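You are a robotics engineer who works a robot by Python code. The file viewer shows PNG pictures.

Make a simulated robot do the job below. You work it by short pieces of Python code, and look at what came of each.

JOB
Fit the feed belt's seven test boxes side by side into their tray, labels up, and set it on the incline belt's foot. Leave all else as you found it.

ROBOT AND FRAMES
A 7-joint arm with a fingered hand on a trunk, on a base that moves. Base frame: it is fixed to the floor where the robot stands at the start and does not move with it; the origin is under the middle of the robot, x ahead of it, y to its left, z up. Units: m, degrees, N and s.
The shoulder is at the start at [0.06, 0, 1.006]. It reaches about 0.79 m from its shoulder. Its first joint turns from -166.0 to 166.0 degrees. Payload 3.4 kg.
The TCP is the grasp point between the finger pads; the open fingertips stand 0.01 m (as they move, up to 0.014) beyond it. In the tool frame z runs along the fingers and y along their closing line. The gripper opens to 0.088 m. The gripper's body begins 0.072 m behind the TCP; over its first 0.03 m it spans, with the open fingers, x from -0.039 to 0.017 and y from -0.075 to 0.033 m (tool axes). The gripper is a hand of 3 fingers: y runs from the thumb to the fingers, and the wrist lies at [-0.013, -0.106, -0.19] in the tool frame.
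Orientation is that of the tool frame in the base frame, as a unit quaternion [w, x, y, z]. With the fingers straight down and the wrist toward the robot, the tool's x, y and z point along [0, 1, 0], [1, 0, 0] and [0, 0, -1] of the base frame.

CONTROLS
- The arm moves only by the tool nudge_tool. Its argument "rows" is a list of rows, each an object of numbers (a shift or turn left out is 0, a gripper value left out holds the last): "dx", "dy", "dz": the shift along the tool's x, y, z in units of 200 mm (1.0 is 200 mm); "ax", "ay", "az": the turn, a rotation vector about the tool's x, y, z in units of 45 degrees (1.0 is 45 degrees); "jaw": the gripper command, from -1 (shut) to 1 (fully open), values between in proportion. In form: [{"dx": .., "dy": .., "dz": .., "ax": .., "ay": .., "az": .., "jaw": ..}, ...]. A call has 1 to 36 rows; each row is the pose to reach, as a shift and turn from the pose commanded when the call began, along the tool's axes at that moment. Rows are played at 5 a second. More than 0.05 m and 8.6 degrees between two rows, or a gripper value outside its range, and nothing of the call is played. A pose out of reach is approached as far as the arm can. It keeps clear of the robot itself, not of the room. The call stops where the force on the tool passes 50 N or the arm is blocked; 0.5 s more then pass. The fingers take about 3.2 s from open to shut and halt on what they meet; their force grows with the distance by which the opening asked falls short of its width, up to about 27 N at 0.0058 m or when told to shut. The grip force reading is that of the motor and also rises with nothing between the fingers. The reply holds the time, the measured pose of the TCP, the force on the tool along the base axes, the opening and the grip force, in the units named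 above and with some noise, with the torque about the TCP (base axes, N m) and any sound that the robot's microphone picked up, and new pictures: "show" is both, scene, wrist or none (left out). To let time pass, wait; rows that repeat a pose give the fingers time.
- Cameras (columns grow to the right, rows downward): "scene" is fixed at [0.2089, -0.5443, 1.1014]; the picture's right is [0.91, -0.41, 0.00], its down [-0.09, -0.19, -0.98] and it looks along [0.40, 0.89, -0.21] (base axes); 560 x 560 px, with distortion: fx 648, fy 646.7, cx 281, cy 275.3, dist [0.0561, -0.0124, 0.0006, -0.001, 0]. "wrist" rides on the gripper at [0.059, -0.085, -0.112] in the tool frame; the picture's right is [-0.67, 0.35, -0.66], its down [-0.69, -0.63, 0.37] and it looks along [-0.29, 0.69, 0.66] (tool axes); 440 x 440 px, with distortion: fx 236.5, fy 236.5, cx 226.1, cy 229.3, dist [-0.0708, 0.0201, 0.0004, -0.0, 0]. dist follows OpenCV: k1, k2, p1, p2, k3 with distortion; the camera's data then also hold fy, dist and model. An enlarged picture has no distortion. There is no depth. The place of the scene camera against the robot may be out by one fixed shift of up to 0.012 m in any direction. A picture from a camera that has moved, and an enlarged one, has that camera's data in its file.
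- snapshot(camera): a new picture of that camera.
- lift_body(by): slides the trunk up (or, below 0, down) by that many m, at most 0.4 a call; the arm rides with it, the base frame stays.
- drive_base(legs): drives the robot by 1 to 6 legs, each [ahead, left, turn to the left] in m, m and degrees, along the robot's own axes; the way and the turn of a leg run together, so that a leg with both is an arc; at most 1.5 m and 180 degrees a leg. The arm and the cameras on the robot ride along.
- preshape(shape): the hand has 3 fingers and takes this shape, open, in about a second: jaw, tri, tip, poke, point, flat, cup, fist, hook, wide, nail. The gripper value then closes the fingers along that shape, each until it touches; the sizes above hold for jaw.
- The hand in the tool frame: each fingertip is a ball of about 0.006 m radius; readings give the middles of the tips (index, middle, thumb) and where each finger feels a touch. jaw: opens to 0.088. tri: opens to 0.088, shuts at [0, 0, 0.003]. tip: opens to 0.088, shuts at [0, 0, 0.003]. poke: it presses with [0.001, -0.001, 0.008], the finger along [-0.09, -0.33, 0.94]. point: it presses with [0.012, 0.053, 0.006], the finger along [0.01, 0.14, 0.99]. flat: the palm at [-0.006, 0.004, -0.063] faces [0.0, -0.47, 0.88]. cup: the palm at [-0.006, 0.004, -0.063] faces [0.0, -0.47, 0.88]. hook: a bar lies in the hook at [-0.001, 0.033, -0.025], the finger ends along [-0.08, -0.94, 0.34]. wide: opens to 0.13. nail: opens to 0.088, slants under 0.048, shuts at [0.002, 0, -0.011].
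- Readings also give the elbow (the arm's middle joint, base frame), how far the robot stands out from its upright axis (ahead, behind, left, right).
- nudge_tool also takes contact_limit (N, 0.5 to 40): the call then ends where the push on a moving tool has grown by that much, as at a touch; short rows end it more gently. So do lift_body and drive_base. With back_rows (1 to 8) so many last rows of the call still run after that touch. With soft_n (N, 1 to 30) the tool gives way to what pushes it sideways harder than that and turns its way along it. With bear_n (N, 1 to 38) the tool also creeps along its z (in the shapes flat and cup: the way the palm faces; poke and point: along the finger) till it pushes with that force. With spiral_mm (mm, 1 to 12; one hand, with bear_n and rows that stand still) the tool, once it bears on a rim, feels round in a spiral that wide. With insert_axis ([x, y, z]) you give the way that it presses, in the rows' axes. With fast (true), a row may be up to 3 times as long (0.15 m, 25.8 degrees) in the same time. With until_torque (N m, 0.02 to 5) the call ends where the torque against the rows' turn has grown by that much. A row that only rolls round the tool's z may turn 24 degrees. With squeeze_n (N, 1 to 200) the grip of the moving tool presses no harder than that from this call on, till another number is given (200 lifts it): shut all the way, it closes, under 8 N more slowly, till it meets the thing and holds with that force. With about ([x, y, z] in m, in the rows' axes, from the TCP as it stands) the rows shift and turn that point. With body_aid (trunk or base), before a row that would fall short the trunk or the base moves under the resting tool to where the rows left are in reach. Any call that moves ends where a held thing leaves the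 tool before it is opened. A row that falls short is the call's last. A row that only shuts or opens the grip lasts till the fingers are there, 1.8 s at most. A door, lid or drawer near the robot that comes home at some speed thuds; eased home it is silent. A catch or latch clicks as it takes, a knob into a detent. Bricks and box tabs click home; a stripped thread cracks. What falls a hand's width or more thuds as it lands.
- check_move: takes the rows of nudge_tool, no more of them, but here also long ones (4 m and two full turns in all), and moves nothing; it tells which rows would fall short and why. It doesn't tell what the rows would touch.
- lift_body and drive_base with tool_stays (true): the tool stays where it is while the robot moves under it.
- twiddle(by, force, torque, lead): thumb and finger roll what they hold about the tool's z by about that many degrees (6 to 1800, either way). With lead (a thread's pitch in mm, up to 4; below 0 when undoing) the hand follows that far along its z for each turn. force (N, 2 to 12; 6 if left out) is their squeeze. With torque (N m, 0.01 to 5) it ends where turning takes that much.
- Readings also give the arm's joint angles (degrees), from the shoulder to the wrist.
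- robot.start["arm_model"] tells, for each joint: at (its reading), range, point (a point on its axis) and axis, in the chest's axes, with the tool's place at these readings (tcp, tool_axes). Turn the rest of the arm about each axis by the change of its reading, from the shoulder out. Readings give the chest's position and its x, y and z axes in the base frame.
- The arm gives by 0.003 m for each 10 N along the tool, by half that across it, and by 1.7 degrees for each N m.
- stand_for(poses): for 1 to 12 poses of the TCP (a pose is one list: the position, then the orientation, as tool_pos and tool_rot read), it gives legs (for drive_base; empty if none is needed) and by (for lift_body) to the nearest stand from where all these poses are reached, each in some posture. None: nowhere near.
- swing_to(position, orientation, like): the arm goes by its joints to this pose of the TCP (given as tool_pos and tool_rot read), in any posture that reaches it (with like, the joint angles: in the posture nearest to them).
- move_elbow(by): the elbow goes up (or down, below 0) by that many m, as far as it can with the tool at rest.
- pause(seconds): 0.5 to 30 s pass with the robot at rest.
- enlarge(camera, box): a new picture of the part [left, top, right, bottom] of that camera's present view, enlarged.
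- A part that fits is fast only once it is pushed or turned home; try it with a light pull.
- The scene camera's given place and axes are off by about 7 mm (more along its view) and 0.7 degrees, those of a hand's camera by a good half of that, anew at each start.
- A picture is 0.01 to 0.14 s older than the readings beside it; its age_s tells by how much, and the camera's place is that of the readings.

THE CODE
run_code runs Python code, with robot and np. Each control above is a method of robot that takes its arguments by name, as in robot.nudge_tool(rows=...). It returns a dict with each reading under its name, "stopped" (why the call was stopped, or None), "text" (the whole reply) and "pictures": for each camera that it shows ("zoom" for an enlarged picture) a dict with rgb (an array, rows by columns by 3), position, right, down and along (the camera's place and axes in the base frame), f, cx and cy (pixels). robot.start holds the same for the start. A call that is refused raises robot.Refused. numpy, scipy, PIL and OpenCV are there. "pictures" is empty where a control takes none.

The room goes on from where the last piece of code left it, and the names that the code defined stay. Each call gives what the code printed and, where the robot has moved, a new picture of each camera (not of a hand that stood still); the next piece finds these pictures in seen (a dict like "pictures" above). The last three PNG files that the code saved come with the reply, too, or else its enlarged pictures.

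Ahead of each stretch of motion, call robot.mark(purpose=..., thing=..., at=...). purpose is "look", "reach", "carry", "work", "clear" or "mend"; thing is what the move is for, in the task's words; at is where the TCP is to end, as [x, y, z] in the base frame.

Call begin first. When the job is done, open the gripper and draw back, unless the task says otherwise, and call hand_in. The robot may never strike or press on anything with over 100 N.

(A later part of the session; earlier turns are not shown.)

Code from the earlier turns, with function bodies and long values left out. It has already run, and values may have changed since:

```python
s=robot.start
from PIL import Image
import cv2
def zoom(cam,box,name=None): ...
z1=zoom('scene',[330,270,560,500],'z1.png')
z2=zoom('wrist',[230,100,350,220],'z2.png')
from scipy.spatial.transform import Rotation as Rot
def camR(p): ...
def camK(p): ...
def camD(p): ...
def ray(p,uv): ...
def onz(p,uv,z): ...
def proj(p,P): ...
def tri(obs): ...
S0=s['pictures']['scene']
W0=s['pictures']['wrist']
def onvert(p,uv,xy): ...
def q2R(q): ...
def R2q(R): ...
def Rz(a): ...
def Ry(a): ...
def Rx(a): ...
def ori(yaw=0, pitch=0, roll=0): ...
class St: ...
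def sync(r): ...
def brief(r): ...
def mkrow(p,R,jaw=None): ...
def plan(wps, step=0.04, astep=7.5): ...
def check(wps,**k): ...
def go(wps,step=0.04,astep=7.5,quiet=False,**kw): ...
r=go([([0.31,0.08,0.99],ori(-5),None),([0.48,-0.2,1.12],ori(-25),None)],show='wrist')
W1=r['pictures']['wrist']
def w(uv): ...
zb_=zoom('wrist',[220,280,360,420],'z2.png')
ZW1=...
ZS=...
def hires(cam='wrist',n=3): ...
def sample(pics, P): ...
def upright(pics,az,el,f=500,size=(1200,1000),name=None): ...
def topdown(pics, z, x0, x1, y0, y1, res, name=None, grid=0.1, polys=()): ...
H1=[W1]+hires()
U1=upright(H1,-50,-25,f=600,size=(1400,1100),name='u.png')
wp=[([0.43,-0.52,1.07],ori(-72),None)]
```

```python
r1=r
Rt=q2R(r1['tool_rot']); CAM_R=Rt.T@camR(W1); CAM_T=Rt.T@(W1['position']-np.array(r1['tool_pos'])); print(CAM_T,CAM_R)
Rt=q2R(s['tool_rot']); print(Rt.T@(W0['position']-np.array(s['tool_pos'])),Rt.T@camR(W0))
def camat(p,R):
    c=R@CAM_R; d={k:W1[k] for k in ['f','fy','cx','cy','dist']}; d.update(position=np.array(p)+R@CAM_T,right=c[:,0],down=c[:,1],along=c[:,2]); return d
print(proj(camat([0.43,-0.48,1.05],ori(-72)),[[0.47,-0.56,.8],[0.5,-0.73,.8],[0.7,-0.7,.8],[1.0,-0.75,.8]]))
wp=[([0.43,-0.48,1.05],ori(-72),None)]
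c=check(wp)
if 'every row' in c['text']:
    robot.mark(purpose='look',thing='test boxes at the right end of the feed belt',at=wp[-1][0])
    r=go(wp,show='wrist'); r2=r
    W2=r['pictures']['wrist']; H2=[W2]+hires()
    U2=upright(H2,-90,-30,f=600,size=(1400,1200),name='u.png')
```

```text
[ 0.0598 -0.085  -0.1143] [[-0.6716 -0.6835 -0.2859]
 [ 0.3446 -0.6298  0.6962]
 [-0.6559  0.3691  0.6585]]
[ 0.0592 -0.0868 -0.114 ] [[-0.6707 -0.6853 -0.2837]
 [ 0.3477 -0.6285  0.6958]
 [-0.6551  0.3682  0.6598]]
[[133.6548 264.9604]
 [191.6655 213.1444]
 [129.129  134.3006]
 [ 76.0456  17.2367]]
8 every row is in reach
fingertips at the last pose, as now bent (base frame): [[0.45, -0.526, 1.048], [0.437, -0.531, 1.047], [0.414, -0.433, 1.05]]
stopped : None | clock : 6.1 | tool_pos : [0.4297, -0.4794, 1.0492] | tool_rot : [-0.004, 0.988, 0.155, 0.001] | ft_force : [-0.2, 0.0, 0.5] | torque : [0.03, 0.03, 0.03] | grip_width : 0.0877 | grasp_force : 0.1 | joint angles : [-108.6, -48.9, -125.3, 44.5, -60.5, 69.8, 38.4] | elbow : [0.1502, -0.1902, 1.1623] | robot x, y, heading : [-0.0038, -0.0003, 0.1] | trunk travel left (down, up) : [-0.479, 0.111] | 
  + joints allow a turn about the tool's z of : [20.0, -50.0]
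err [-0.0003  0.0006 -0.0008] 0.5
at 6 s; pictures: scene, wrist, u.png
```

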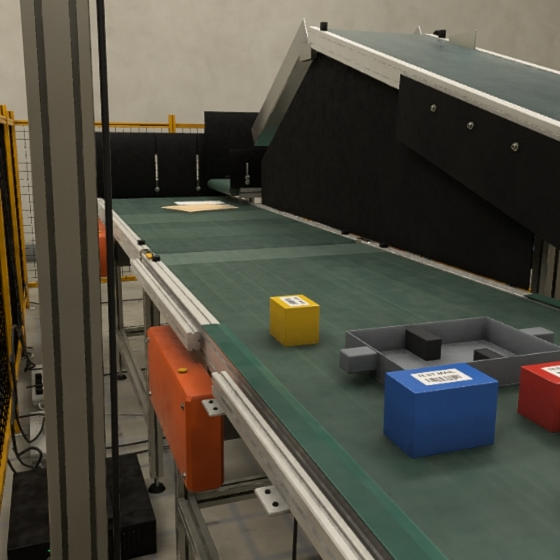

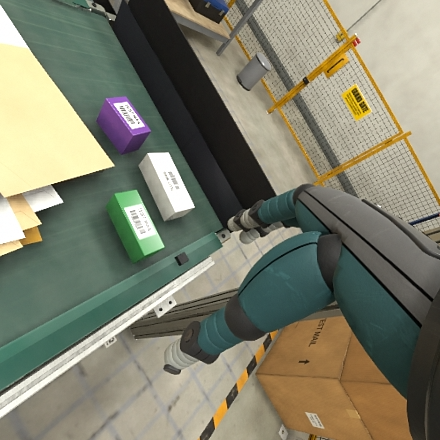

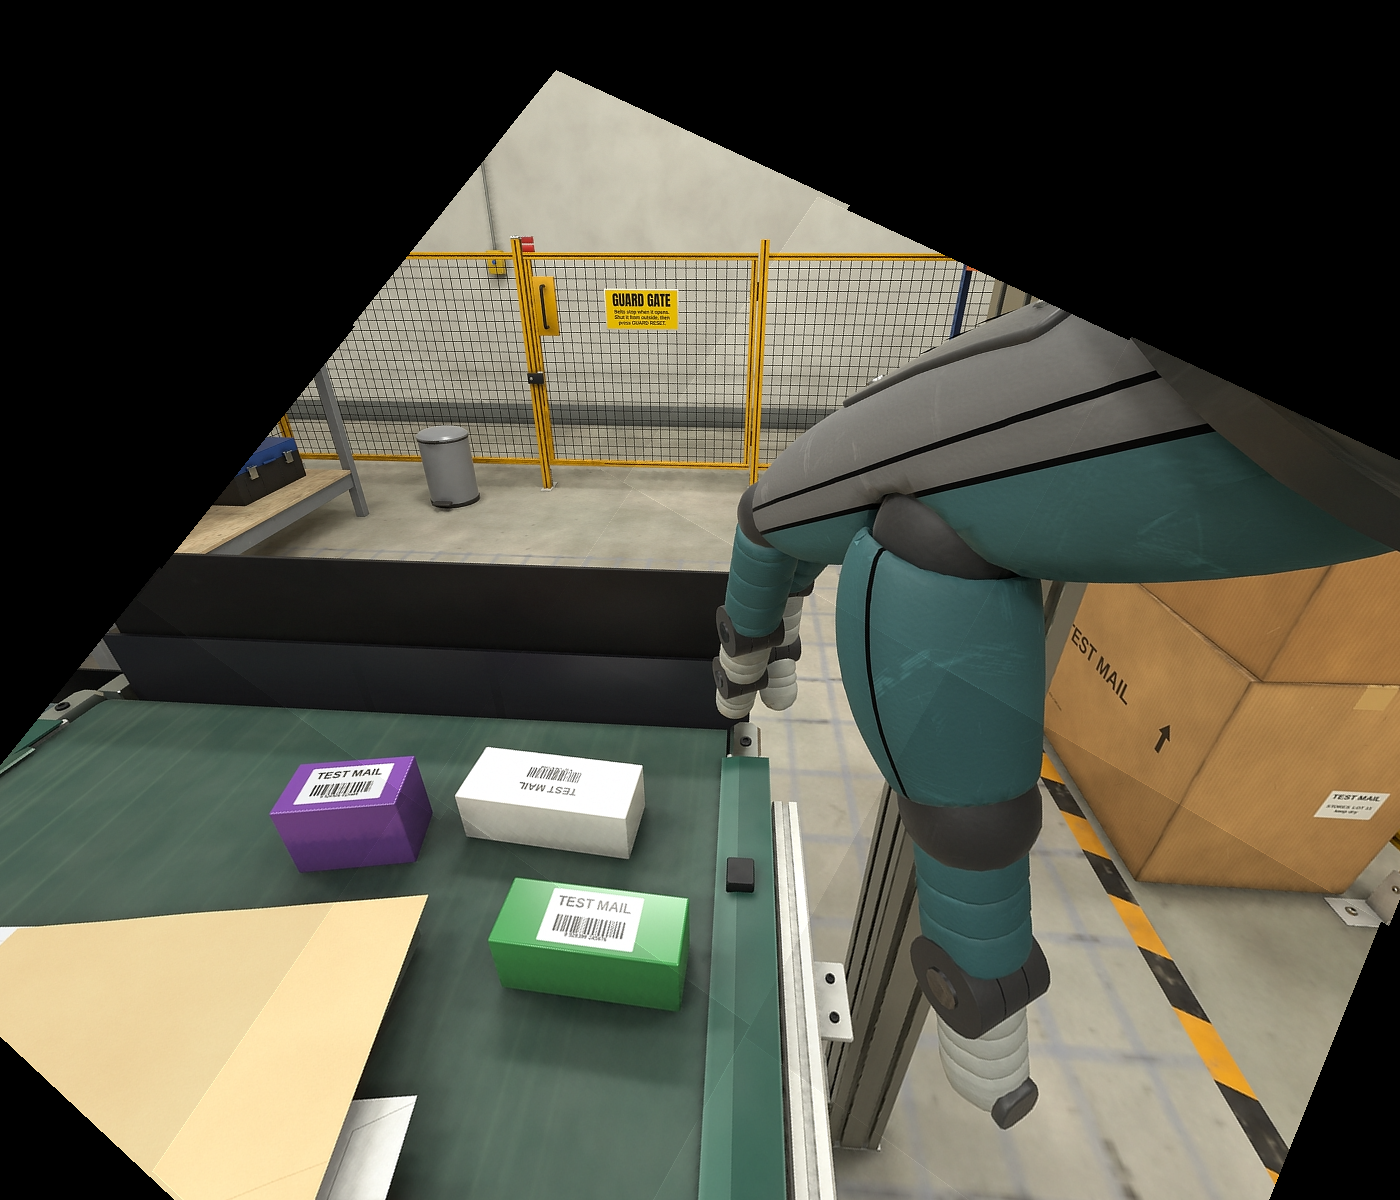

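```python
topdown(H2,0.0,-1.2,2.0,-3.4,0.0,0.003,'t.png',grid=0.2)
ZW2={k:zoom('wrist',b) for k,b in dict(purple=[86,87,162,163],white=[126,146,206,226],green=[96,186,176,266]).items()}
Image.fromarray(np.hstack([ZW2[k]['rgb'] for k in ZW2])).save('z1.png')
Image.fromarray(np.vstack([np.hstack([ZW1[k]['rgb'] for k in ['red','orange']]),np.hstack([ZW1[k]['rgb'] for k in ['blue','tray']])])).save('z2.png')
for k in ZW2: print(ZW2[k]['position'],ZW2[k]['along'])
print(W2['position'],W2['along'])
Rt=q2R(r2['tool_rot']); print(Rt.T@(W2['position']-np.array(r2['tool_pos'])),Rt.T@camR(W2))
```

```text
[ 0.4598 -0.3814  1.163 ] [-0.0559 -0.744  -0.6659]
[ 0.4598 -0.3814  1.163 ] [-0.0559 -0.744  -0.6659]
[ 0.4598 -0.3814  1.163 ] [-0.0559 -0.744  -0.6659]
[ 0.4598 -0.3814  1.163 ] [-0.0559 -0.744  -0.6659]
[ 0.059  -0.0849 -0.113 ] [[-0.669  -0.6871 -0.2832]
 [ 0.3493 -0.6271  0.6962]
 [-0.6559  0.3669  0.6597]]
at 6 s; pictures: t.png, z1.png, z2.png
```

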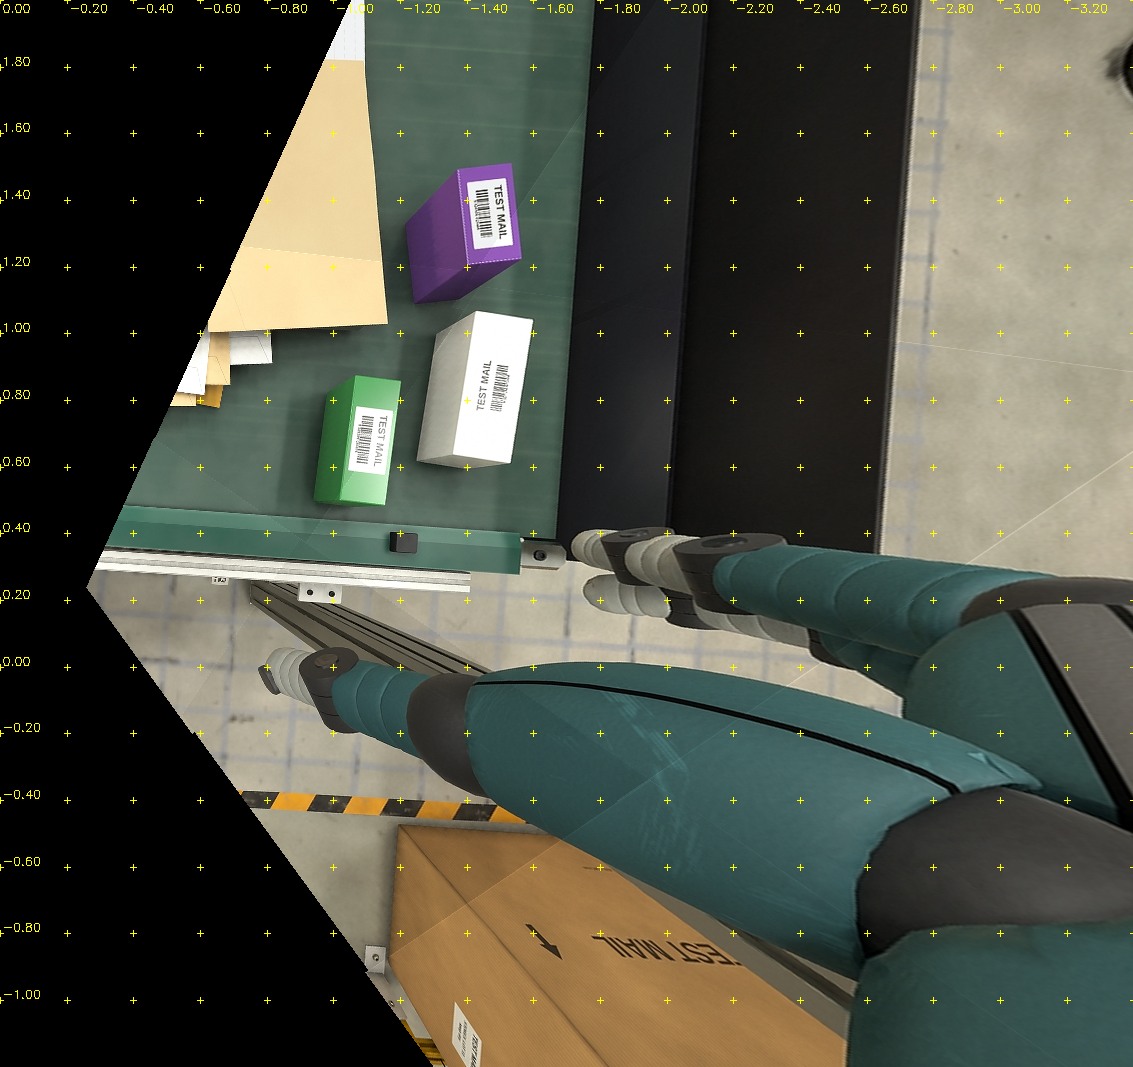

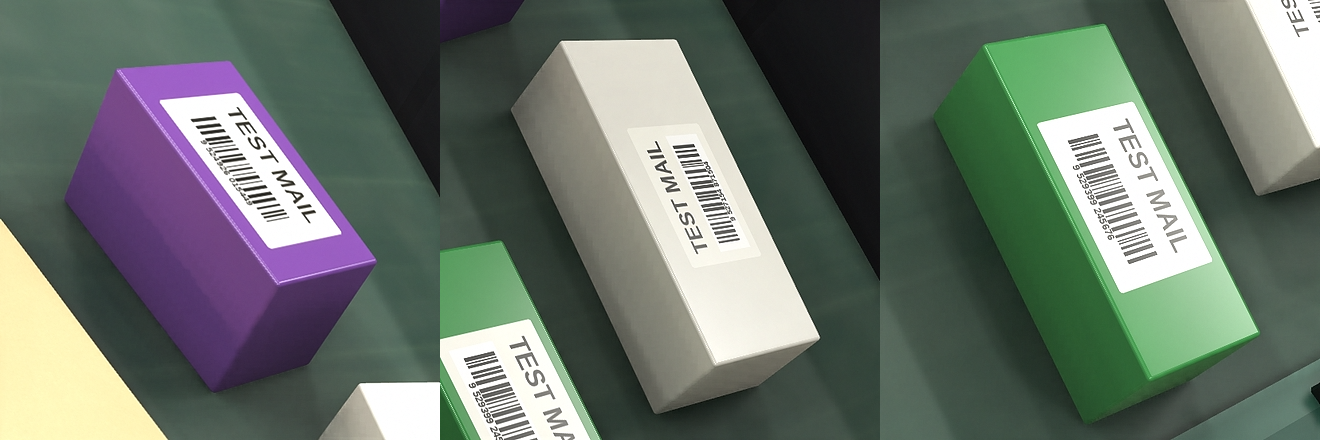

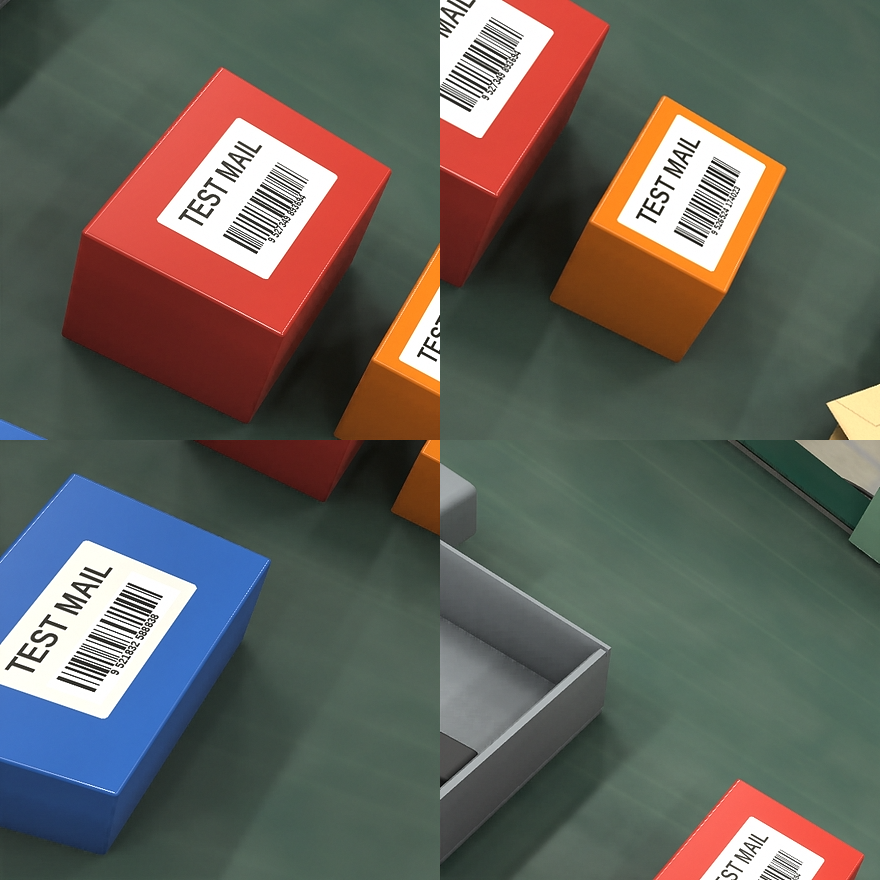

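```python
Image.fromarray(np.hstack([ZS[k]['rgb'] for k in ['yellow','blue']])).save('z1.png')
Image.fromarray(np.hstack([ZS[k]['rgb'] for k in ['tray1','tray2']])).save('z2.png')
Image.fromarray(z2['rgb']).resize((1320,1320),Image.BICUBIC).save('z3.png')
```

```text
at 6 s; pictures: z1.png, z2.png, z3.png
```

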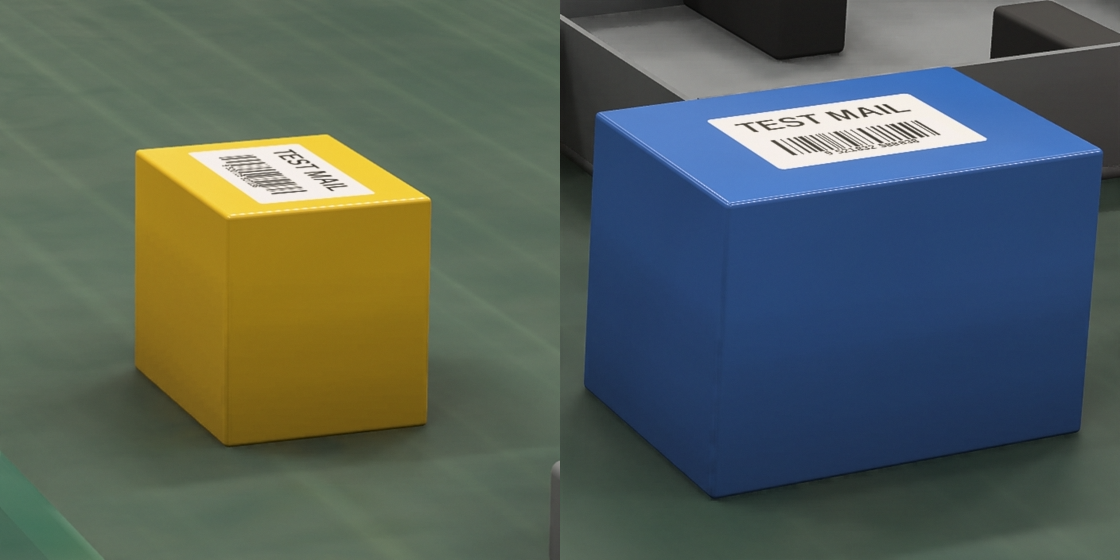

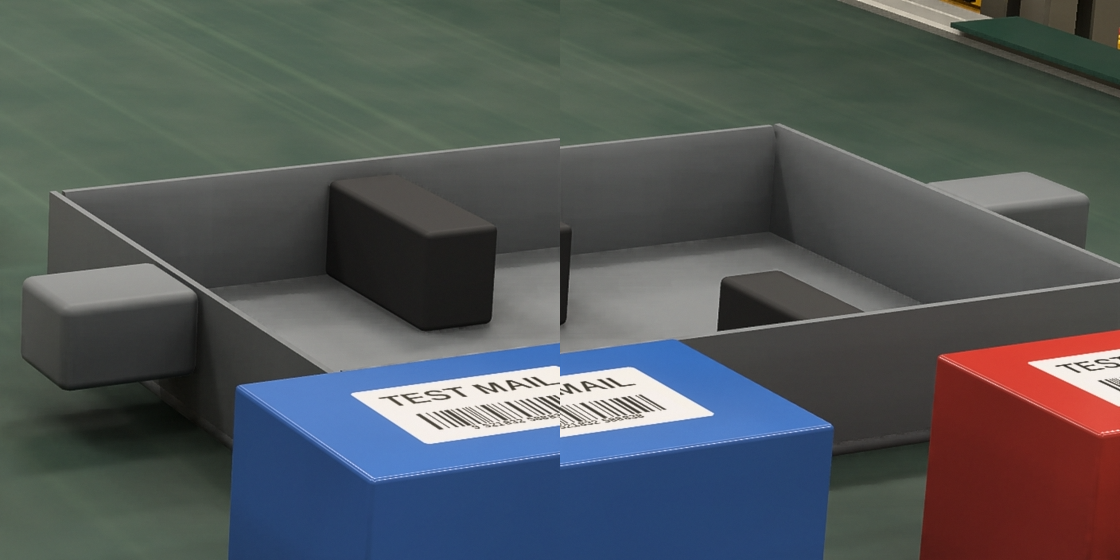

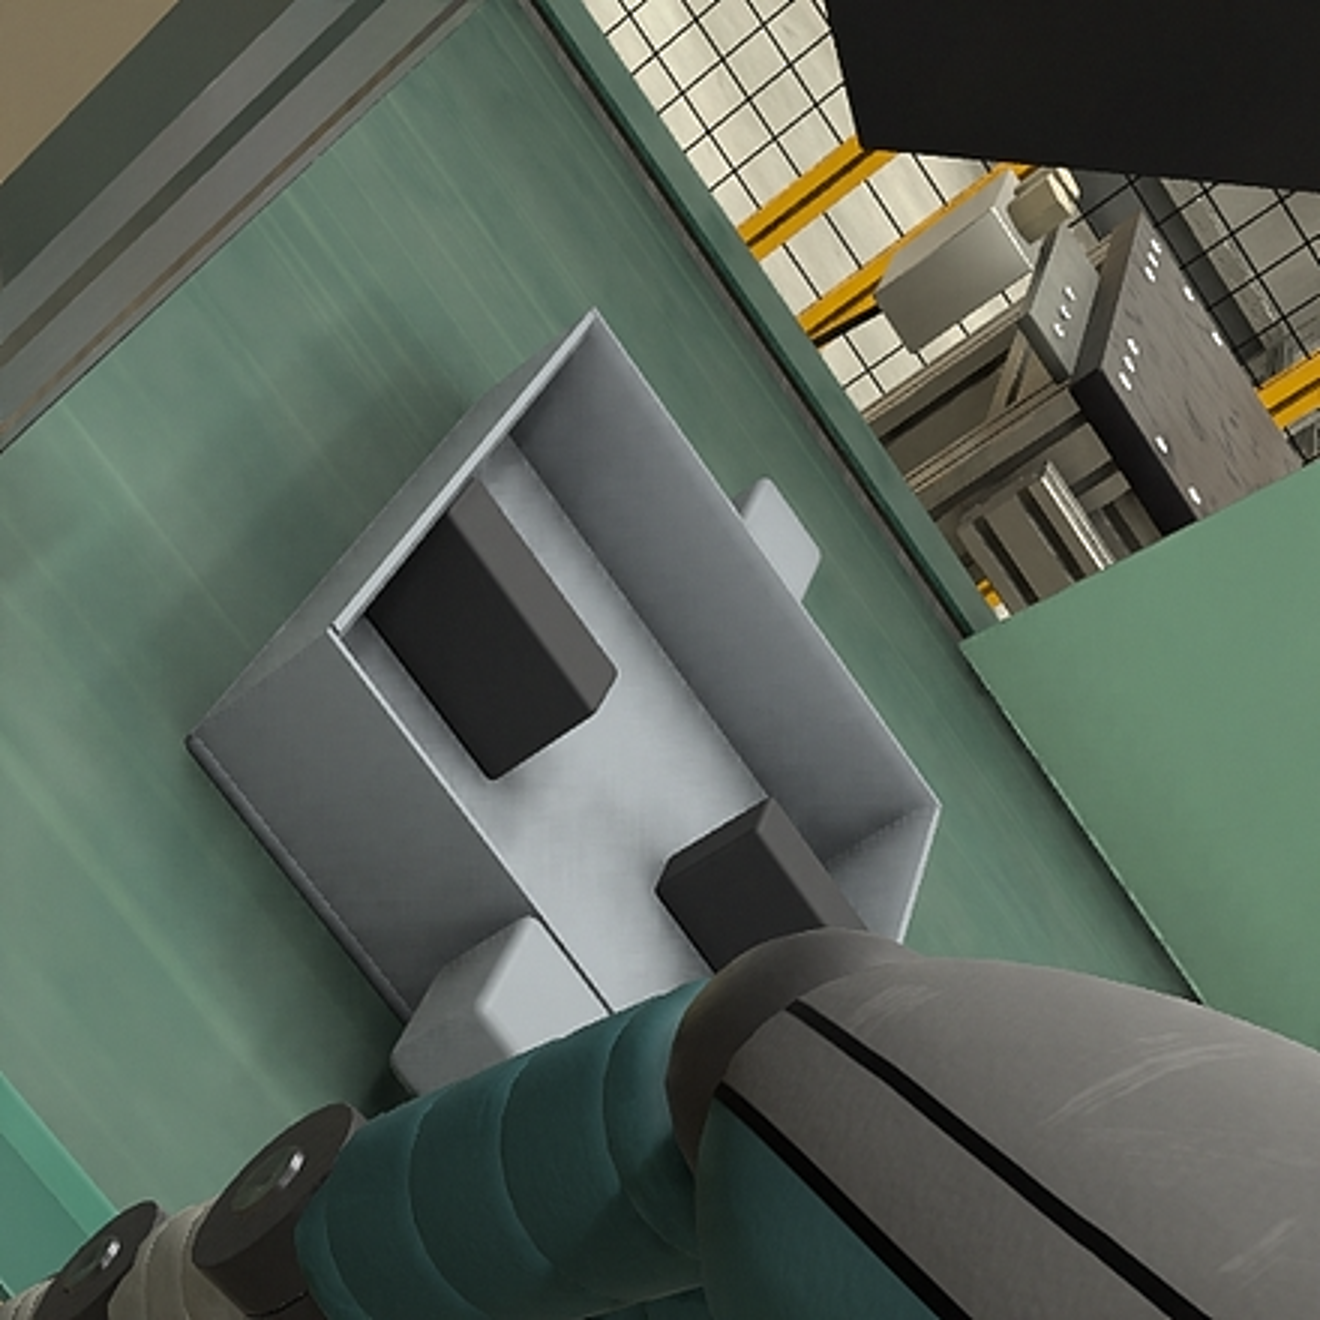

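```python
from scipy.optimize import least_squares
PAR={};PRI={};OBS=[]
def par(n,v,sig=None):
    PAR[n]=np.array(v,float)
    if sig is not None: PRI[n]=(np.array(v,float),np.ones(len(v))*np.array(sig,float))
par('scene',np.zeros(6),[.008]*3+[.7]*3); par('wrist',np.zeros(6),[.004]*3+[.4]*3); par('zb',[0.8],[0.05])
def corr(p,view,Q=None):
    Q=Q or PAR
    R=camR(p);o=np.array(p['position'],float)
    for k in (['scene'] if view[0]=='S' else ['wrist'])+([view] if view in Q else []):
        c=Q[k];o=o+R@c[:3];R=R@cv2.Rodrigues(np.radians(c[3:]))[0]
    d=dict(p);d.update(position=o,right=R[:,0],down=R[:,1],along=R[:,2]);return d
def pin(p,X):
    c=(np.atleast_2d(X)-p['position'])@camR(p)
    if 'dist' in p: return proj(p,X)
    return c[:,:2]/c[:,2:]*p['f']+np.array([p['cx'],p['cy']])
def loc(pose,l):
    a=np.radians(pose[2]);l=np.array(l,float)
    return np.array([pose[0]+np.cos(a)*l[0]-np.sin(a)*l[1],pose[1]+np.sin(a)*l[0]+np.cos(a)*l[1],l[2]])
def point(Q,name,c):
    sx,sy,t=c;zb=Q['zb'][0]
    base,_,tag=name.partition('@')
    if base in BOX:
        d=Q['d_'+base];return loc(Q['p_'+name],[sx*d[0]/2,sy*d[1]/2,zb+t*d[2]+(Q['d_tray'][4] if tag.startswith('t') else 0)])
    d=Q['d_tray'];P=Q['p_tray'+('@'+tag if tag else '')]
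    if base=='tray': return loc(P,[sx*d[0]/2,sy*d[1]/2,zb+t*d[2]])
    if base=='in': return loc(P,[sx*(d[0]/2-d[3]),sy*(d[1]/2-d[3]),zb+(d[2] if t else d[4])])
    if base in('A','B'):
        b=Q['blk'+base];sg=1 if base=='A' else -1;yw=sg*(d[1]/2-d[3])
        return loc(P,[b[0]+sx*b[1]/2,yw if sy==sg else yw-sg*b[2],zb+(b[3] if t else d[4])])
    if base in('lugN','lugF'):
        b=Q['lug'];sg=1 if base=='lugF' else -1
        return loc(P,[sg*(d[0]/2+(b[0] if sx==sg else 0)),sy*b[1]/2,zb+(b[3] if t else b[2])])
BOX=dict(yellow=(.62,.31,-8,.053,.065),blue=(.6,-.05,-5,.09,.055),red=(.76,-.07,-2,.085,.055),orange=(.74,-.14,-3,.06,.04),green=(.52,-.59,-7,.11,.04),white=(.56,-.7,-8,.13,.045),purple=(.69,-.66,6,.08,.045))
for k,v in BOX.items(): par('p_'+k,v[:3],[.1,.1,30]);par('d_'+k,list(v[3:])+[.05],[.05]*3)
par('p_tray',[.74,.1,-5],[.1,.1,30]);par('d_tray',[.225,.157,.04,.003,.004],[.05,.05,.02,.0005,.002])
par('blkA',[-.01,.02,.06,.035],[.05]*4);par('blkB',[.02,.02,.06,.035],[.05]*4);par('lug',[.035,.03,.018,.038],[.02]*4)
def ob(view,p,name,lst,sig=1.5):
    if view[0]=='W' and view not in PAR: par(view,np.zeros(6),[.0007]*3+[.12]*3)
    for c,uv in lst.items():
        OBS.append((view,{k:v for k,v in p.items() if k!='rgb'},name,({'+':1,'-':-1}[c[0]],{'+':1,'-':-1}[c[1]],{'t':1,'b':0}[c[2]]),np.array(uv,float),sig))
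ob('S0',ZS['yellow'],'yellow',{'-+t':(135,151),'++t':(329,134),'+-t':(431,198),'--t':(227,217),'-+b':(135,367),'--b':(227,446),'+-b':(427,425)})
ob('S0',ZS['blue'],'blue',{'-+t':(36,113),'++t':(390,66),'+-t':(543,152),'--t':(168,206),'-+b':(24,386),'--b':(155,498),'+-b':(520,430)})
ob('S0',ZS['tray2'],'red',{'-+t':(379,355),'--t':(540,436)})
ob('S0',z1,'red',{'-+b':(456,346),'--b':(545,394)})
ob('W1',ZW1['red'],'red',{'++t':(222,67),'+-t':(391,170),'--t':(284,335),'-+t':(82,235),'-+b':(62,335),'--b':(248,424)})
ob('W1',ZW1['orange'],'orange',{'++t':(224,95),'+-t':(347,168),'--t':(285,293),'-+t':(151,222),'-+b':(110,300),'--b':(239,363)})
ob('W1',ZW1['blue'],'blue',{'++t':(75,34),'+-t':(270,120),'--t':(118,355),'--b':(105,414),'+-b':(243,202)})
ob('W1',ZW1['tray'],'tray',{'+-t':(170,209),'+-b':(164,270)})
ob('W2',ZW2['purple'],'purple',{'++t':(117,68),'+-t':(231,61),'--t':(376,262),'-+t':(278,285),'++b':(65,201),'-+b':(214,392),'--b':(307,365)})
ob('W2',ZW2['white'],'white',{'++t':(119,41),'+-t':(237,39),'--t':(380,339),'-+t':(276,366),'++b':(71,110),'-+b':(215,414),'--b':(317,386)})
ob('W2',ZW2['green'],'green',{'++t':(102,44),'+-t':(226,23),'--t':(380,335),'-+t':(267,379),'++b':(53,117),'-+b':(208,425)})
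ob('W1',zb_,'green',{'-+b':(88,201),'--t':(163,210),'-+t':(130,198)})
ob('W1',zb_,'white',{'-+t':(198,159),'--t':(232,175),'--b':(195,178)})
t3=lambda d:{k:((v[0]-1)/3,(v[1]-1)/3) for k,v in d.items()}
ob('S0',ZS['tray1'],'tray',{'-+t':(51,192)});ob('S0',ZS['tray2'],'tray',{'++t':(219,124)});ob('S0',ZS['tray2'],'in',{'++b':(211,232)})
ob('W0',z2,'tray',t3({'++t':(595,307),'+-t':(941,803),'-+t':(328,629),'-+b':(185,742)}),1)
ob('S0',ZS['tray1'],'A',{'--t':(428,234),'+-t':(497,226),'--b':(424,332),'+-b':(491,322),'-+t':(331,180),'-+b':(327,274)},2)
ob('W0',z2,'A',t3({'+-t':(619,672),'--b':(491,782),'--t':(594,713)}))
ob('S0',ZS['tray2'],'B',{'-+t':(161,277),'++t':(219,270)},2)
ob('W0',z2,'B',t3({'++t':(768,796),'-+b':(654,889),'-+t':(753,832)}))
ob('S0',ZS['tray1'],'lugN',{'-+t':(22,279),'--t':(64,308),'--b':(63,390),'-+b':(22,355),'+-t':(197,291),'+-b':(194,372)},3)
ob('W0',z2,'lugF',t3({'++t':(767,474),'+-t':(824,555)}))
EXTRA=[]
def solve(free=None,show=True):
    keys=[k for k in PAR if free is None or k in free];ix=np.cumsum([0]+[len(PAR[k]) for k in keys])
    def un(x):
        Q=dict(PAR);Q.update({k:x[ix[i]:ix[i+1]] for i,k in enumerate(keys)});return Q
    def f(x):
        Q=un(x);res=[];cache={}
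        for view,p,name,c,uv,sig in OBS:
            key=(view,p['f'],p['cx'],p['cy'])
            if key not in cache: cache[key]=corr(p,view,Q)
            res.append((pin(cache[key],point(Q,name,c))[0]-uv)/sig)
        for e in EXTRA: res.append(np.atleast_1d(e(Q)))
        for k in keys:
            if k in PRI: res.append((Q[k]-PRI[k][0])/PRI[k][1])
        return np.concatenate(res)
    x0=np.concatenate([PAR[k] for k in keys])
    o=least_squares(f,x0,x_scale='jac',loss='soft_l1',f_scale=2,max_nfev=25)
    PAR.update(un(o.x));sd=np.sqrt(np.diag(np.linalg.pinv(o.jac.T@o.jac,rcond=1e-14)))
    if show:
        for i,k in enumerate(keys): print(k,PAR[k],'+-',sd[ix[i]:ix[i+1]])
        for i,ob_ in enumerate(OBS):
            e=o.fun[2*i:2*i+2]
            if np.linalg.norm(e)>2.5: print('bad',ob_[0],ob_[2],ob_[3],e*ob_[5])
        print('rms',np.sqrt(np.mean(o.fun**2)))
import time; t=time.time(); solve(); print(time.time()-t)
```

```text
scene [-0.0039  0.0023 -0.0046 -0.0799 -0.442  -0.4121] +- [0.0027 0.0039 0.0029 0.1263 0.2816 0.1117]
wrist [ 0.0008 -0.0012  0.001   0.0887 -0.1854 -0.1657] +- [0.0031 0.0032 0.003  0.2274 0.1584 0.1981]
zb [0.8029] +- [0.0041]
p_yellow [ 0.5976  0.2898 -4.0764] +- [0.0047 0.0046 0.4726]
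d_yellow [0.0525 0.0673 0.0572] +- [0.0004 0.0011 0.0004]
p_blue [ 0.5925 -0.0607 -4.0504] +- [0.0036 0.0031 0.3395]
d_blue [0.0919 0.0552 0.0649] +- [0.0006 0.0004 0.0004]
p_red [ 0.7529 -0.0714 -3.8116] +- [0.0043 0.0037 0.3568]
d_red [0.0838 0.0523 0.0525] +- [0.0008 0.0004 0.0004]
p_orange [ 0.7479 -0.1415 -3.9133] +- [0.0042 0.0036 0.4285]
d_orange [0.0617 0.0424 0.0487] +- [0.0008 0.0004 0.0009]
p_green [ 0.5208 -0.5794 -7.1888] +- [0.0033 0.0033 0.3725]
d_green [0.1022 0.0375 0.0447] +- [0.0008 0.0005 0.0009]
p_white [ 0.5656 -0.6822 -8.8534] +- [0.0037 0.0038 0.3792]
d_white [0.1194 0.0471 0.0411] +- [0.0009 0.0006 0.0006]
p_purple [ 0.6952 -0.6638  6.1937] +- [0.0041 0.0042 0.4393]
d_purple [0.075  0.0415 0.0574] +- [0.0006 0.0006 0.0006]
p_tray [ 0.7345  0.1003 -3.9894] +- [0.0045 0.004  0.2837]
d_tray [0.228  0.1568 0.0372 0.0034 0.0034] +- [0.0013 0.001  0.0006 0.0005 0.0006]
blkA [-0.0117  0.0223  0.0543  0.0326] +- [0.0005 0.0006 0.0007 0.0007]
blkB [0.0221 0.0189 0.0447 0.0323] +- [0.0007 0.0009 0.001  0.0007]
lug [0.0393 0.0254 0.0145 0.0367] +- [0.0007 0.0011 0.0007 0.0007]
W1 [ 0.     -0.0006  0.0001 -0.0044 -0.0274 -0.0648] +- [0.0007 0.0007 0.0007 0.0963 0.1022 0.1158]
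W2 [-0.      0.      0.     -0.0154 -0.041   0.0396] +- [0.0007 0.0007 0.0007 0.1135 0.1108 0.1164]
W0 [ 0.0001 -0.0002 -0.0001  0.0245  0.0525  0.0088] +- [0.0007 0.0007 0.0007 0.1051 0.1112 0.1133]
bad S0 red (-1, -1, 0) [-5.5047 -0.2832]
rms 0.5266849899971459
2.354321241378784
at 6 s; pictures: none, as the robot has not moved
```

```python
from scipy.optimize import milp,LinearConstraint,Bounds
import itertools
def packings(nsol=6,wall=0.003):
    names=list(BOX);n=7;D=np.array([PAR['d_'+k][:2] for k in names])*1000
    L=(PAR['d_tray'][0]-2*wall)*1000;Wd=(PAR['d_tray'][1]-2*wall)*1000
    a=PAR['blkA']*1000;b=PAR['blkB']*1000
    fixed=[(L/2+a[0],Wd-a[2]/2,a[1],a[2]),(L/2+b[0],b[2]/2,b[1],b[2])]
    pairs=list(itertools.combinations(range(n),2))+[(i,n+j) for i in range(n) for j in range(2)]
    nv=3*n+1+4*len(pairs);G=3*n;A=[];lo=[];M=400
    def half(i,ax):
        v=np.zeros(nv)
        if i>=n: return v,fixed[i-n][2+ax]/2
        v[2*n+i]=(D[i,1-ax]-D[i,ax])/2;return v,D[i,ax]/2
    def cen(i,ax):
        v=np.zeros(nv)
        if i>=n: return v,fixed[i-n][ax]
        v[ax*n+i]=1;return v,0
    g=np.zeros(nv);g[G]=1
    for i in range(n):
        for ax in (0,1):
            c,_=cen(i,ax);h,h0=half(i,ax)
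            A.append(c-h-g);lo.append(h0);A.append(-c-h-g);lo.append(h0-(L,Wd)[ax])
    for k,(i,j) in enumerate(pairs):
        sm=np.zeros(nv)
        for m,(ax,sg) in enumerate([(0,1),(0,-1),(1,1),(1,-1)]):
            ci,ci0=cen(i,ax);cj,cj0=cen(j,ax);hi,hi0=half(i,ax);hj,hj0=half(j,ax)
            v=sg*(ci-cj)-hi-hj-g;v[G+1+4*k+m]=-M;A.append(v);lo.append(hi0+hj0-sg*(ci0-cj0)-M);sm[G+1+4*k+m]=1
        A.append(sm);lo.append(1)
    integ=np.ones(nv);integ[:2*n]=0;integ[G]=0
    lb=np.zeros(nv);ub=np.ones(nv);ub[:2*n]=300;lb[G]=-2;ub[G]=10
    sols=[]
    for _ in range(nsol):
        o=milp(-g,constraints=LinearConstraint(np.array(A),lo,np.inf),integrality=integ,bounds=Bounds(lb,ub),options=dict(time_limit=25))
        if o.x is None: break
        x=o.x;ro=np.round(x[2*n:3*n]);print('gap',round(x[G],2),o.status,{names[i]:(round(x[i],1),round(x[n+i],1),int(ro[i])) for i in range(n)})
        sols.append(x)
        v=np.zeros(nv);v[2*n:3*n]=1-2*ro;A.append(v);lo.append(1-ro.sum())
    im=np.full((2*(170*2),3*(240*2),3),255,np.uint8)
    col=dict(yellow=(230,200,0),blue=(30,80,200),red=(200,30,30),orange=(250,130,0),green=(40,160,60),white=(200,200,200),purple=(130,40,170))
    for k,x in enumerate(sols):
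        ox=(k%3)*480+10;oy=(k//3)*340+320
        def rc(cx,cy,w_,h,c,t=-1): cv2.rectangle(im,(int(ox+2*(cx-w_/2)),int(oy-2*(cy-h/2))),(int(ox+2*(cx+w_/2)),int(oy-2*(cy+h/2))),c,t)
        rc(L/2,Wd/2,L,Wd,(0,0,0),1)
        for f_ in fixed: rc(*f_,(0,0,0))
        for i in range(n):
            d=D[i][::-1] if x[2*n+i]>.5 else D[i];rc(x[i],x[n+i],*d,col[names[i]])
    Image.fromarray(im).save('p.png');return sols
t=time.time();sols=packings(3);print(time.time()-t)
```

```text
gap 2.15 0 {'yellow': (np.float64(146.3), np.float64(122.4), 1), 'blue': (np.float64(29.8), np.float64(48.1), 1), 'red': (np.float64(44.1), np.float64(122.3), 0), 'orange': (np.float64(90.4), np.float64(23.3), 0), 'green': (np.float64(200.8), np.float64(96.9), 1), 'white': (np.float64(119.2), np.float64(70.4), 0), 'purple': (np.float64(182.2), np.float64(22.9), 0)}
gap 0.14 0 {'yellow': (np.float64(176.3), np.float64(26.4), 1), 'blue': (np.float64(140.5), np.float64(98.7), 1), 'red': (np.float64(194.4), np.float64(94.7), 1), 'orange': (np.float64(58.9), np.float64(119.9), 1), 'green': (np.float64(18.9), np.float64(98.5), 1), 'white': (np.float64(59.8), np.float64(23.7), 0), 'purple': (np.float64(75.2), np.float64(68.2), 0)}
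gap -0.11 0 {'yellow': (np.float64(193.5), np.float64(117.3), 0), 'blue': (np.float64(139.8), np.float64(92.9), 1), 'red': (np.float64(193.4), np.float64(41.8), 1), 'orange': (np.float64(58.4), np.float64(119.1), 1), 'green': (np.float64(18.6), np.float64(98.0), 1), 'white': (np.float64(59.6), np.float64(23.5), 0), 'purple': (np.float64(74.7), np.float64(67.7), 0)}
8.399533033370972
at 6 s; pictures: p.png
```

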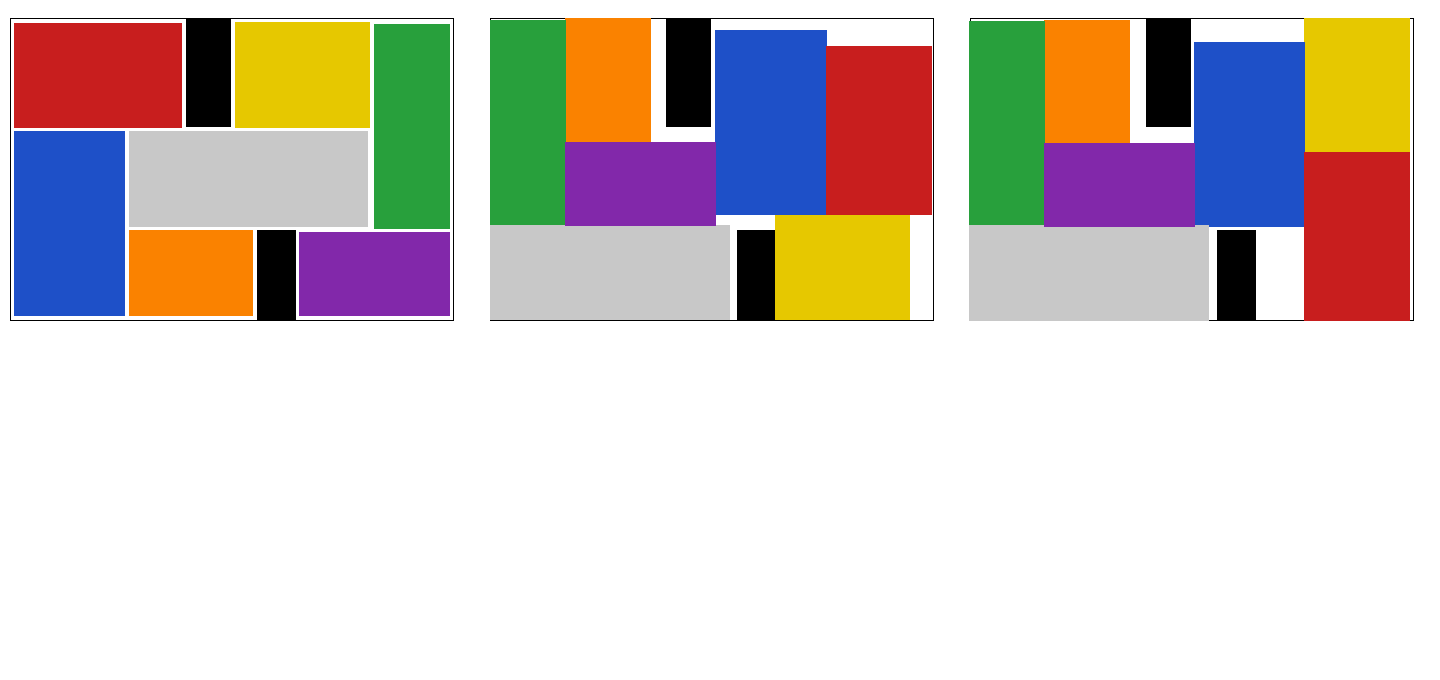

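```python
cW0=corr(W0,'W0');cS0=corr(S0,'S0');cW1=corr(W1,'W1');cW2=corr(W2,'W2')
print('foot',onz(cW0,w((565,980)),0.01),'foot2',onz(cS0,(157,488),0.01))
bd=Rz(-4)@np.array([1,0,0.])
def onplane(p,uv,n,c):
    o,d=ray(p,uv);return o+d*(c-n@o)/(n@d)
ft=onz(cW0,w((565,980)),0.01);print(ft@bd)
for uv in [(260,645),(640,990)]: print('bar',onplane(cW0,w(uv),bd,ft@bd))
print('bracket',tri([(cS0,(422/2,802/2)),(cW0,w((499,580)))]))
print('bracket r',tri([(cW1,w((606,976))),(corr(U2,'W2'),(829,979))]))
for uv in [(35,855),(8,822),(100,803),(145,857)]: print('post foot',onz(cW0,w(uv),0))
for uv in [(35,845),(470,430),(950,5),(10,700),(70,20)]:
    o,d=ray(cW0,w(uv));print('post edge az',o[:2],np.degrees(np.arctan2(d[1],d[0])))
for uv in [(28,100),(93,100),(105,100),(114,450)]:
    o,d=ray(cS0,uv);print('post edge S',[o[0]+d[0]/d[1]*(y-o[1]) for y in (.28,.36)])
topdown([cW0],0.0,-0.2,1.0,-0.9,0.6,0.0015,'t.png',grid=0.1);
print(r2['stands out'])
```

```text
foot [ 0.4738 -0.6027  0.01  ] foot2 [0.609  1.3087 0.01  ]
0.5146539928197729
bar [0.5335 0.2512 0.2153]
bar [ 0.474  -0.5997  0.2118]
bracket (array([0.433 , 0.1824, 0.7728]), [0.0009, 0.0009])
bracket r (array([ 0.3733, -0.6134,  0.7248]), [0.0034, 0.0034])
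post foot [0.2239 0.2672 0.    ]
post foot [0.2373 0.3191 0.    ]
post foot [0.3078 0.2548 0.    ]
post foot [0.2851 0.1609 0.    ]
post edge az [0.1908 0.2616] 19.039517169399282
post edge az [0.1908 0.2616] -0.27374768413787987
post edge az [0.1908 0.2616] -1.3777604091685907
post edge az [0.1908 0.2616] 47.775050437150895
post edge az [0.1908 0.2616] 44.95254706497614
post edge S [np.float64(0.2538089405729515), np.float64(0.25869199926448944)]
post edge S [np.float64(0.32552311856730526), np.float64(0.3373418098538675)]
post edge S [np.float64(0.33943018060469066), np.float64(0.35259385381065955)]
post edge S [np.float64(0.32819944629676906), np.float64(0.34027697100169524)]
[0.473, 0.245, 0.238, 0.546]
at 6 s; pictures: t.png
```

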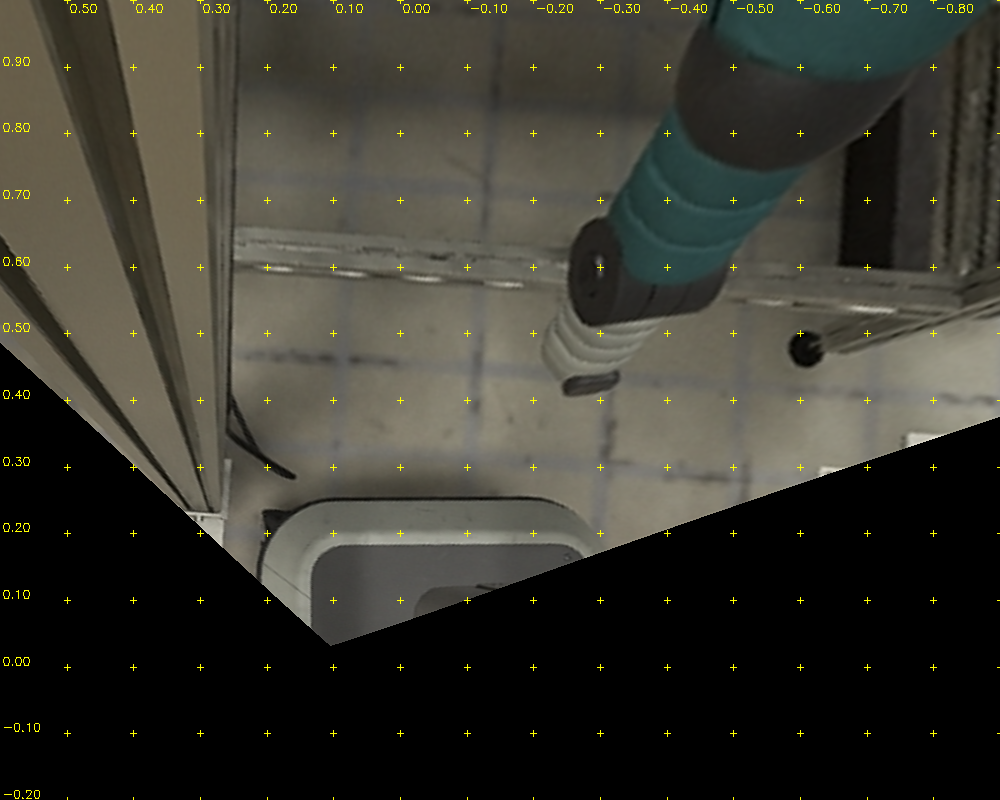

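```python
def fixU(U,Wp,view):
    c=corr(Wp,view);M=camR(c)@camR(Wp).T;d=dict(U);d.update(position=c['position'],right=M@U['right'],down=M@U['down'],along=M@U['along']);return d
cU1=fixU(U1,W1,'W1');cU2=fixU(U2,W2,'W2')
print('white env',tri([(cU1,(840,826)),(cU2,(416,1097))]))
for z in (.86,.88,.9,.92): print(z,onz(cU2,(427,896),z),onz(cU2,(312,1199),z),'|',onz(cU1,(795,781),z),onz(cU1,(819,750),z))
print('end plate top',tri([(cU1,(1153,594)),(cU2,(740,573))]))
for z in (.9,.93,.96): print(z,onz(cU1,(1153,594),z),onz(cU1,(965,561),z),onz(cU2,(720,572),z),onz(cU2,(180,554),z))
AM=s['arm_model'];q_at=np.array(AM['at']);JP=np.array(AM['point']);JA=np.array(AM['axis']);JR=np.array(AM['range'])
def fk(q,chest,head=0):
    R=np.eye(3);t=np.zeros(3);pts=[]
    for i in range(7):
        pts.append(R@JP[i]+t)
        Ri=cv2.Rodrigues(JA[i]/np.linalg.norm(JA[i])*np.radians(q[i]-q_at[i]))[0]
        t=t+R@(JP[i]-Ri@JP[i]);R=R@Ri
    H=Rz(head)
    return H@(R@np.array(AM['tcp'])+t)+chest,H@R@np.array(AM['tool_axes']).T,np.array(pts)@H.T+chest
print(fk(r2['joint angles'],np.array(r2['chest position']))[0],r2['tool_pos'])
def ik(p,R,chest,q0,head=0):
    def f(q):
        a,B,_=fk(q,chest,head)
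        return np.concatenate([(a-p)*1000,Rot.from_matrix(R.T@B).as_rotvec(degrees=True)*5,(q-q0)*0.003,(q-JR.mean(1))/(JR[:,1]-JR[:,0])*1.0])
    o=least_squares(f,np.clip(q0,JR[:,0]+1,JR[:,1]-1),bounds=(JR[:,0],JR[:,1]))
    return np.round(o.x,0),round(float(np.linalg.norm(o.fun[:6])),1),fk(o.x,chest,head)[2][3]
ch=np.array([0.19,-0.15,1.06]);q=np.array(r2['joint angles'])
for n,p,y in [('green pick',(.52,-.58,.84),-97),('mid',(.65,-.3,1.0),-50),('green hi',(.826,.115,.93),-4),('green pl',(.826,.115,.84),-4),('white pick',(.566,-.682,.835),-99),('mid',(.65,-.3,1.0),-50),('white pl',(.743,.094,.84),-94),('white pl',(.743,.094,.84),0),('white pl',(.743,.094,.84),86),('purple',(.695,-.664,.85),-84),('yel',(.6,.29,.85),-4),('yel',(.6,.29,.85),86)]:
    q,e,el=ik(np.array(p),ori(y),ch,q);print(n,q,e,el)
```

```text
white env (array([ 0.6155, -0.5405,  0.7227]), [0.0159, 0.0159])
0.86 [ 0.6099 -0.5839  0.86  ] [ 0.6045 -0.4632  0.86  ] | [ 0.602  -0.4358  0.86  ] [ 0.6048 -0.4787  0.86  ]
0.88 [ 0.6    -0.5707  0.88  ] [ 0.595  -0.4579  0.88  ] | [ 0.5927 -0.4185  0.88  ] [ 0.5954 -0.4591  0.88  ]
0.9 [ 0.5902 -0.5574  0.9   ] [ 0.5855 -0.4526  0.9   ] | [ 0.5835 -0.4012  0.9   ] [ 0.5859 -0.4395  0.9   ]
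0.92 [ 0.5803 -0.5442  0.92  ] [ 0.576  -0.4474  0.92  ] | [ 0.5742 -0.3839  0.92  ] [ 0.5765 -0.42    0.92  ]
end plate top (array([ 0.4235, -0.8658,  0.9131]), [0.0032, 0.0032])
0.9 [ 0.4205 -0.9013  0.9   ] [ 0.6129 -0.8493  0.9   ] [ 0.4435 -0.889   0.9   ] [ 0.9863 -0.9269  0.9   ]
0.93 [ 0.4211 -0.8306  0.93  ] [ 0.5964 -0.7833  0.93  ] [ 0.4454 -0.8313  0.93  ] [ 0.9264 -0.8649  0.93  ]
0.96 [ 0.4218 -0.76    0.96  ] [ 0.5799 -0.7173  0.96  ] [ 0.4473 -0.7737  0.96  ] [ 0.8664 -0.8029  0.96  ]
[ 0.4297 -0.4804  1.0483] [0.4297, -0.4794, 1.0492]
green pick [ -94.  -50. -134.  100.  -93.   52.  108.] 0.0 [ 0.2891 -0.3636  1.2092]
mid [-90. -13. -98. 118. -57.  43.  76.] 0.0 [ 0.2852 -0.2137  1.313 ]
green hi [-38.  55. -18.  55.  -9.  41.  41.] 0.0 [ 0.4404 -0.0161  1.1827]
green pl [-38.  64. -18.  56. -12.  32.  47.] 0.0 [ 0.4531 -0.0061  1.1452]
white pick [ 37.  66. -31.  58.  -2.  35.  55.] 0.0 [ 0.4389 -0.3161  1.1398]
mid [  6.   2.  -8. 118. -39.  34.  64.] 0.0 [ 0.2956 -0.1601  1.319 ]
white pl [-37.  85.  -7.  14. -21. 102. 128.] 20.7 [0.4635 0.0031 1.0478]
white pl [-32.  91. -15.   2.  -6.  68.  37.] 99.0 [ 0.4766 -0.0214  1.0239]
white pl [-15.  92.  10.   2.  25.  80. -76.] 44.0 [ 0.4992 -0.0768  1.0172]
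purple [ 42.  85. -21.  14.  -6.  53.  48.] 9.8 [ 0.4388 -0.334   1.0504]
yel [-72.  53. -18.  74. -30.  43.  88.] 0.0 [0.331  0.0636 1.1894]
yel [ -60.   53.  -26.   78. -108.  -43.   91.] 0.0 [0.3755 0.0381 1.1939]
at 6 s; pictures: none, as the robot has not moved
```

```python
robot.mark(purpose='reach',thing='green test box',at=[0.521,-0.579,0.84])
r=robot.drive_base(legs=[[0.2,-0.115,0]]);brief(r);sync(r)
print({k:v for k,v in r['pictures']['scene'].items() if k!='rgb'})
r=robot.lift_body(by=0.07,tool_stays=True);brief(r);sync(r)
```

```text
stopped : stopped in leg 1: the robot was blocked (the scanner: something stands in the base's way); the commanded pose is now the measured one | clock : 9.3 | tool_pos : [0.4604, -0.4972, 1.0491] | tool_rot : [-0.003, 0.988, 0.156, 0.001] | ft_force : [0.3, -0.2, -0.3] | torque : [-0.01, 0.0, -0.01] | grip_width : 0.0877 | grasp_force : 0.0 | joint angles : [-108.5, -48.8, -125.3, 44.8, -60.5, 69.7, 38.4] | elbow : [0.1802, -0.2075, 1.1651] | robot x, y, heading : [0.0301, -0.0163, -0.2] | trunk travel left (down, up) : [-0.48, 0.11] | 
  + stops so far : 1
  + stopped in leg 1 : the robot was blocked (the scanner: something stands in the base's way); the commanded pose is now the measured one
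{'position': array([ 0.2089, -0.5443,  1.1014]), 'right': array([ 0.9102, -0.4142,  0.    ]), 'down': array([-0.0874, -0.192 , -0.9775]), 'along': array([ 0.4049,  0.8897, -0.2109]), 'f': 648.0, 'cx': 281.0, 'cy': 275.3, 'fy': 646.7, 'dist': array([ 0.0561, -0.0124,  0.0006, -0.001 ,  0.    ]), 'model': 'radial', 'age_s': 0.074}
stopped : None | clock : 11.0 | tool_pos : [0.4599, -0.4964, 1.0498] | tool_rot : [-0.003, 0.988, 0.156, 0.0] | ft_force : [-0.2, -0.3, 0.4] | torque : [0.03, 0.02, 0.03] | grip_width : 0.0877 | grasp_force : 0.1 | joint angles : [-103.4, -48.3, -127.6, 60.3, -62.5, 58.9, 47.3] | elbow : [0.1657, -0.2147, 1.2292] | robot x, y, heading : [0.0301, -0.0163, -0.2] | trunk travel left (down, up) : [-0.55, 0.04] | 
  + stops so far : 1
at 11 s; pictures: scene, wrist
```

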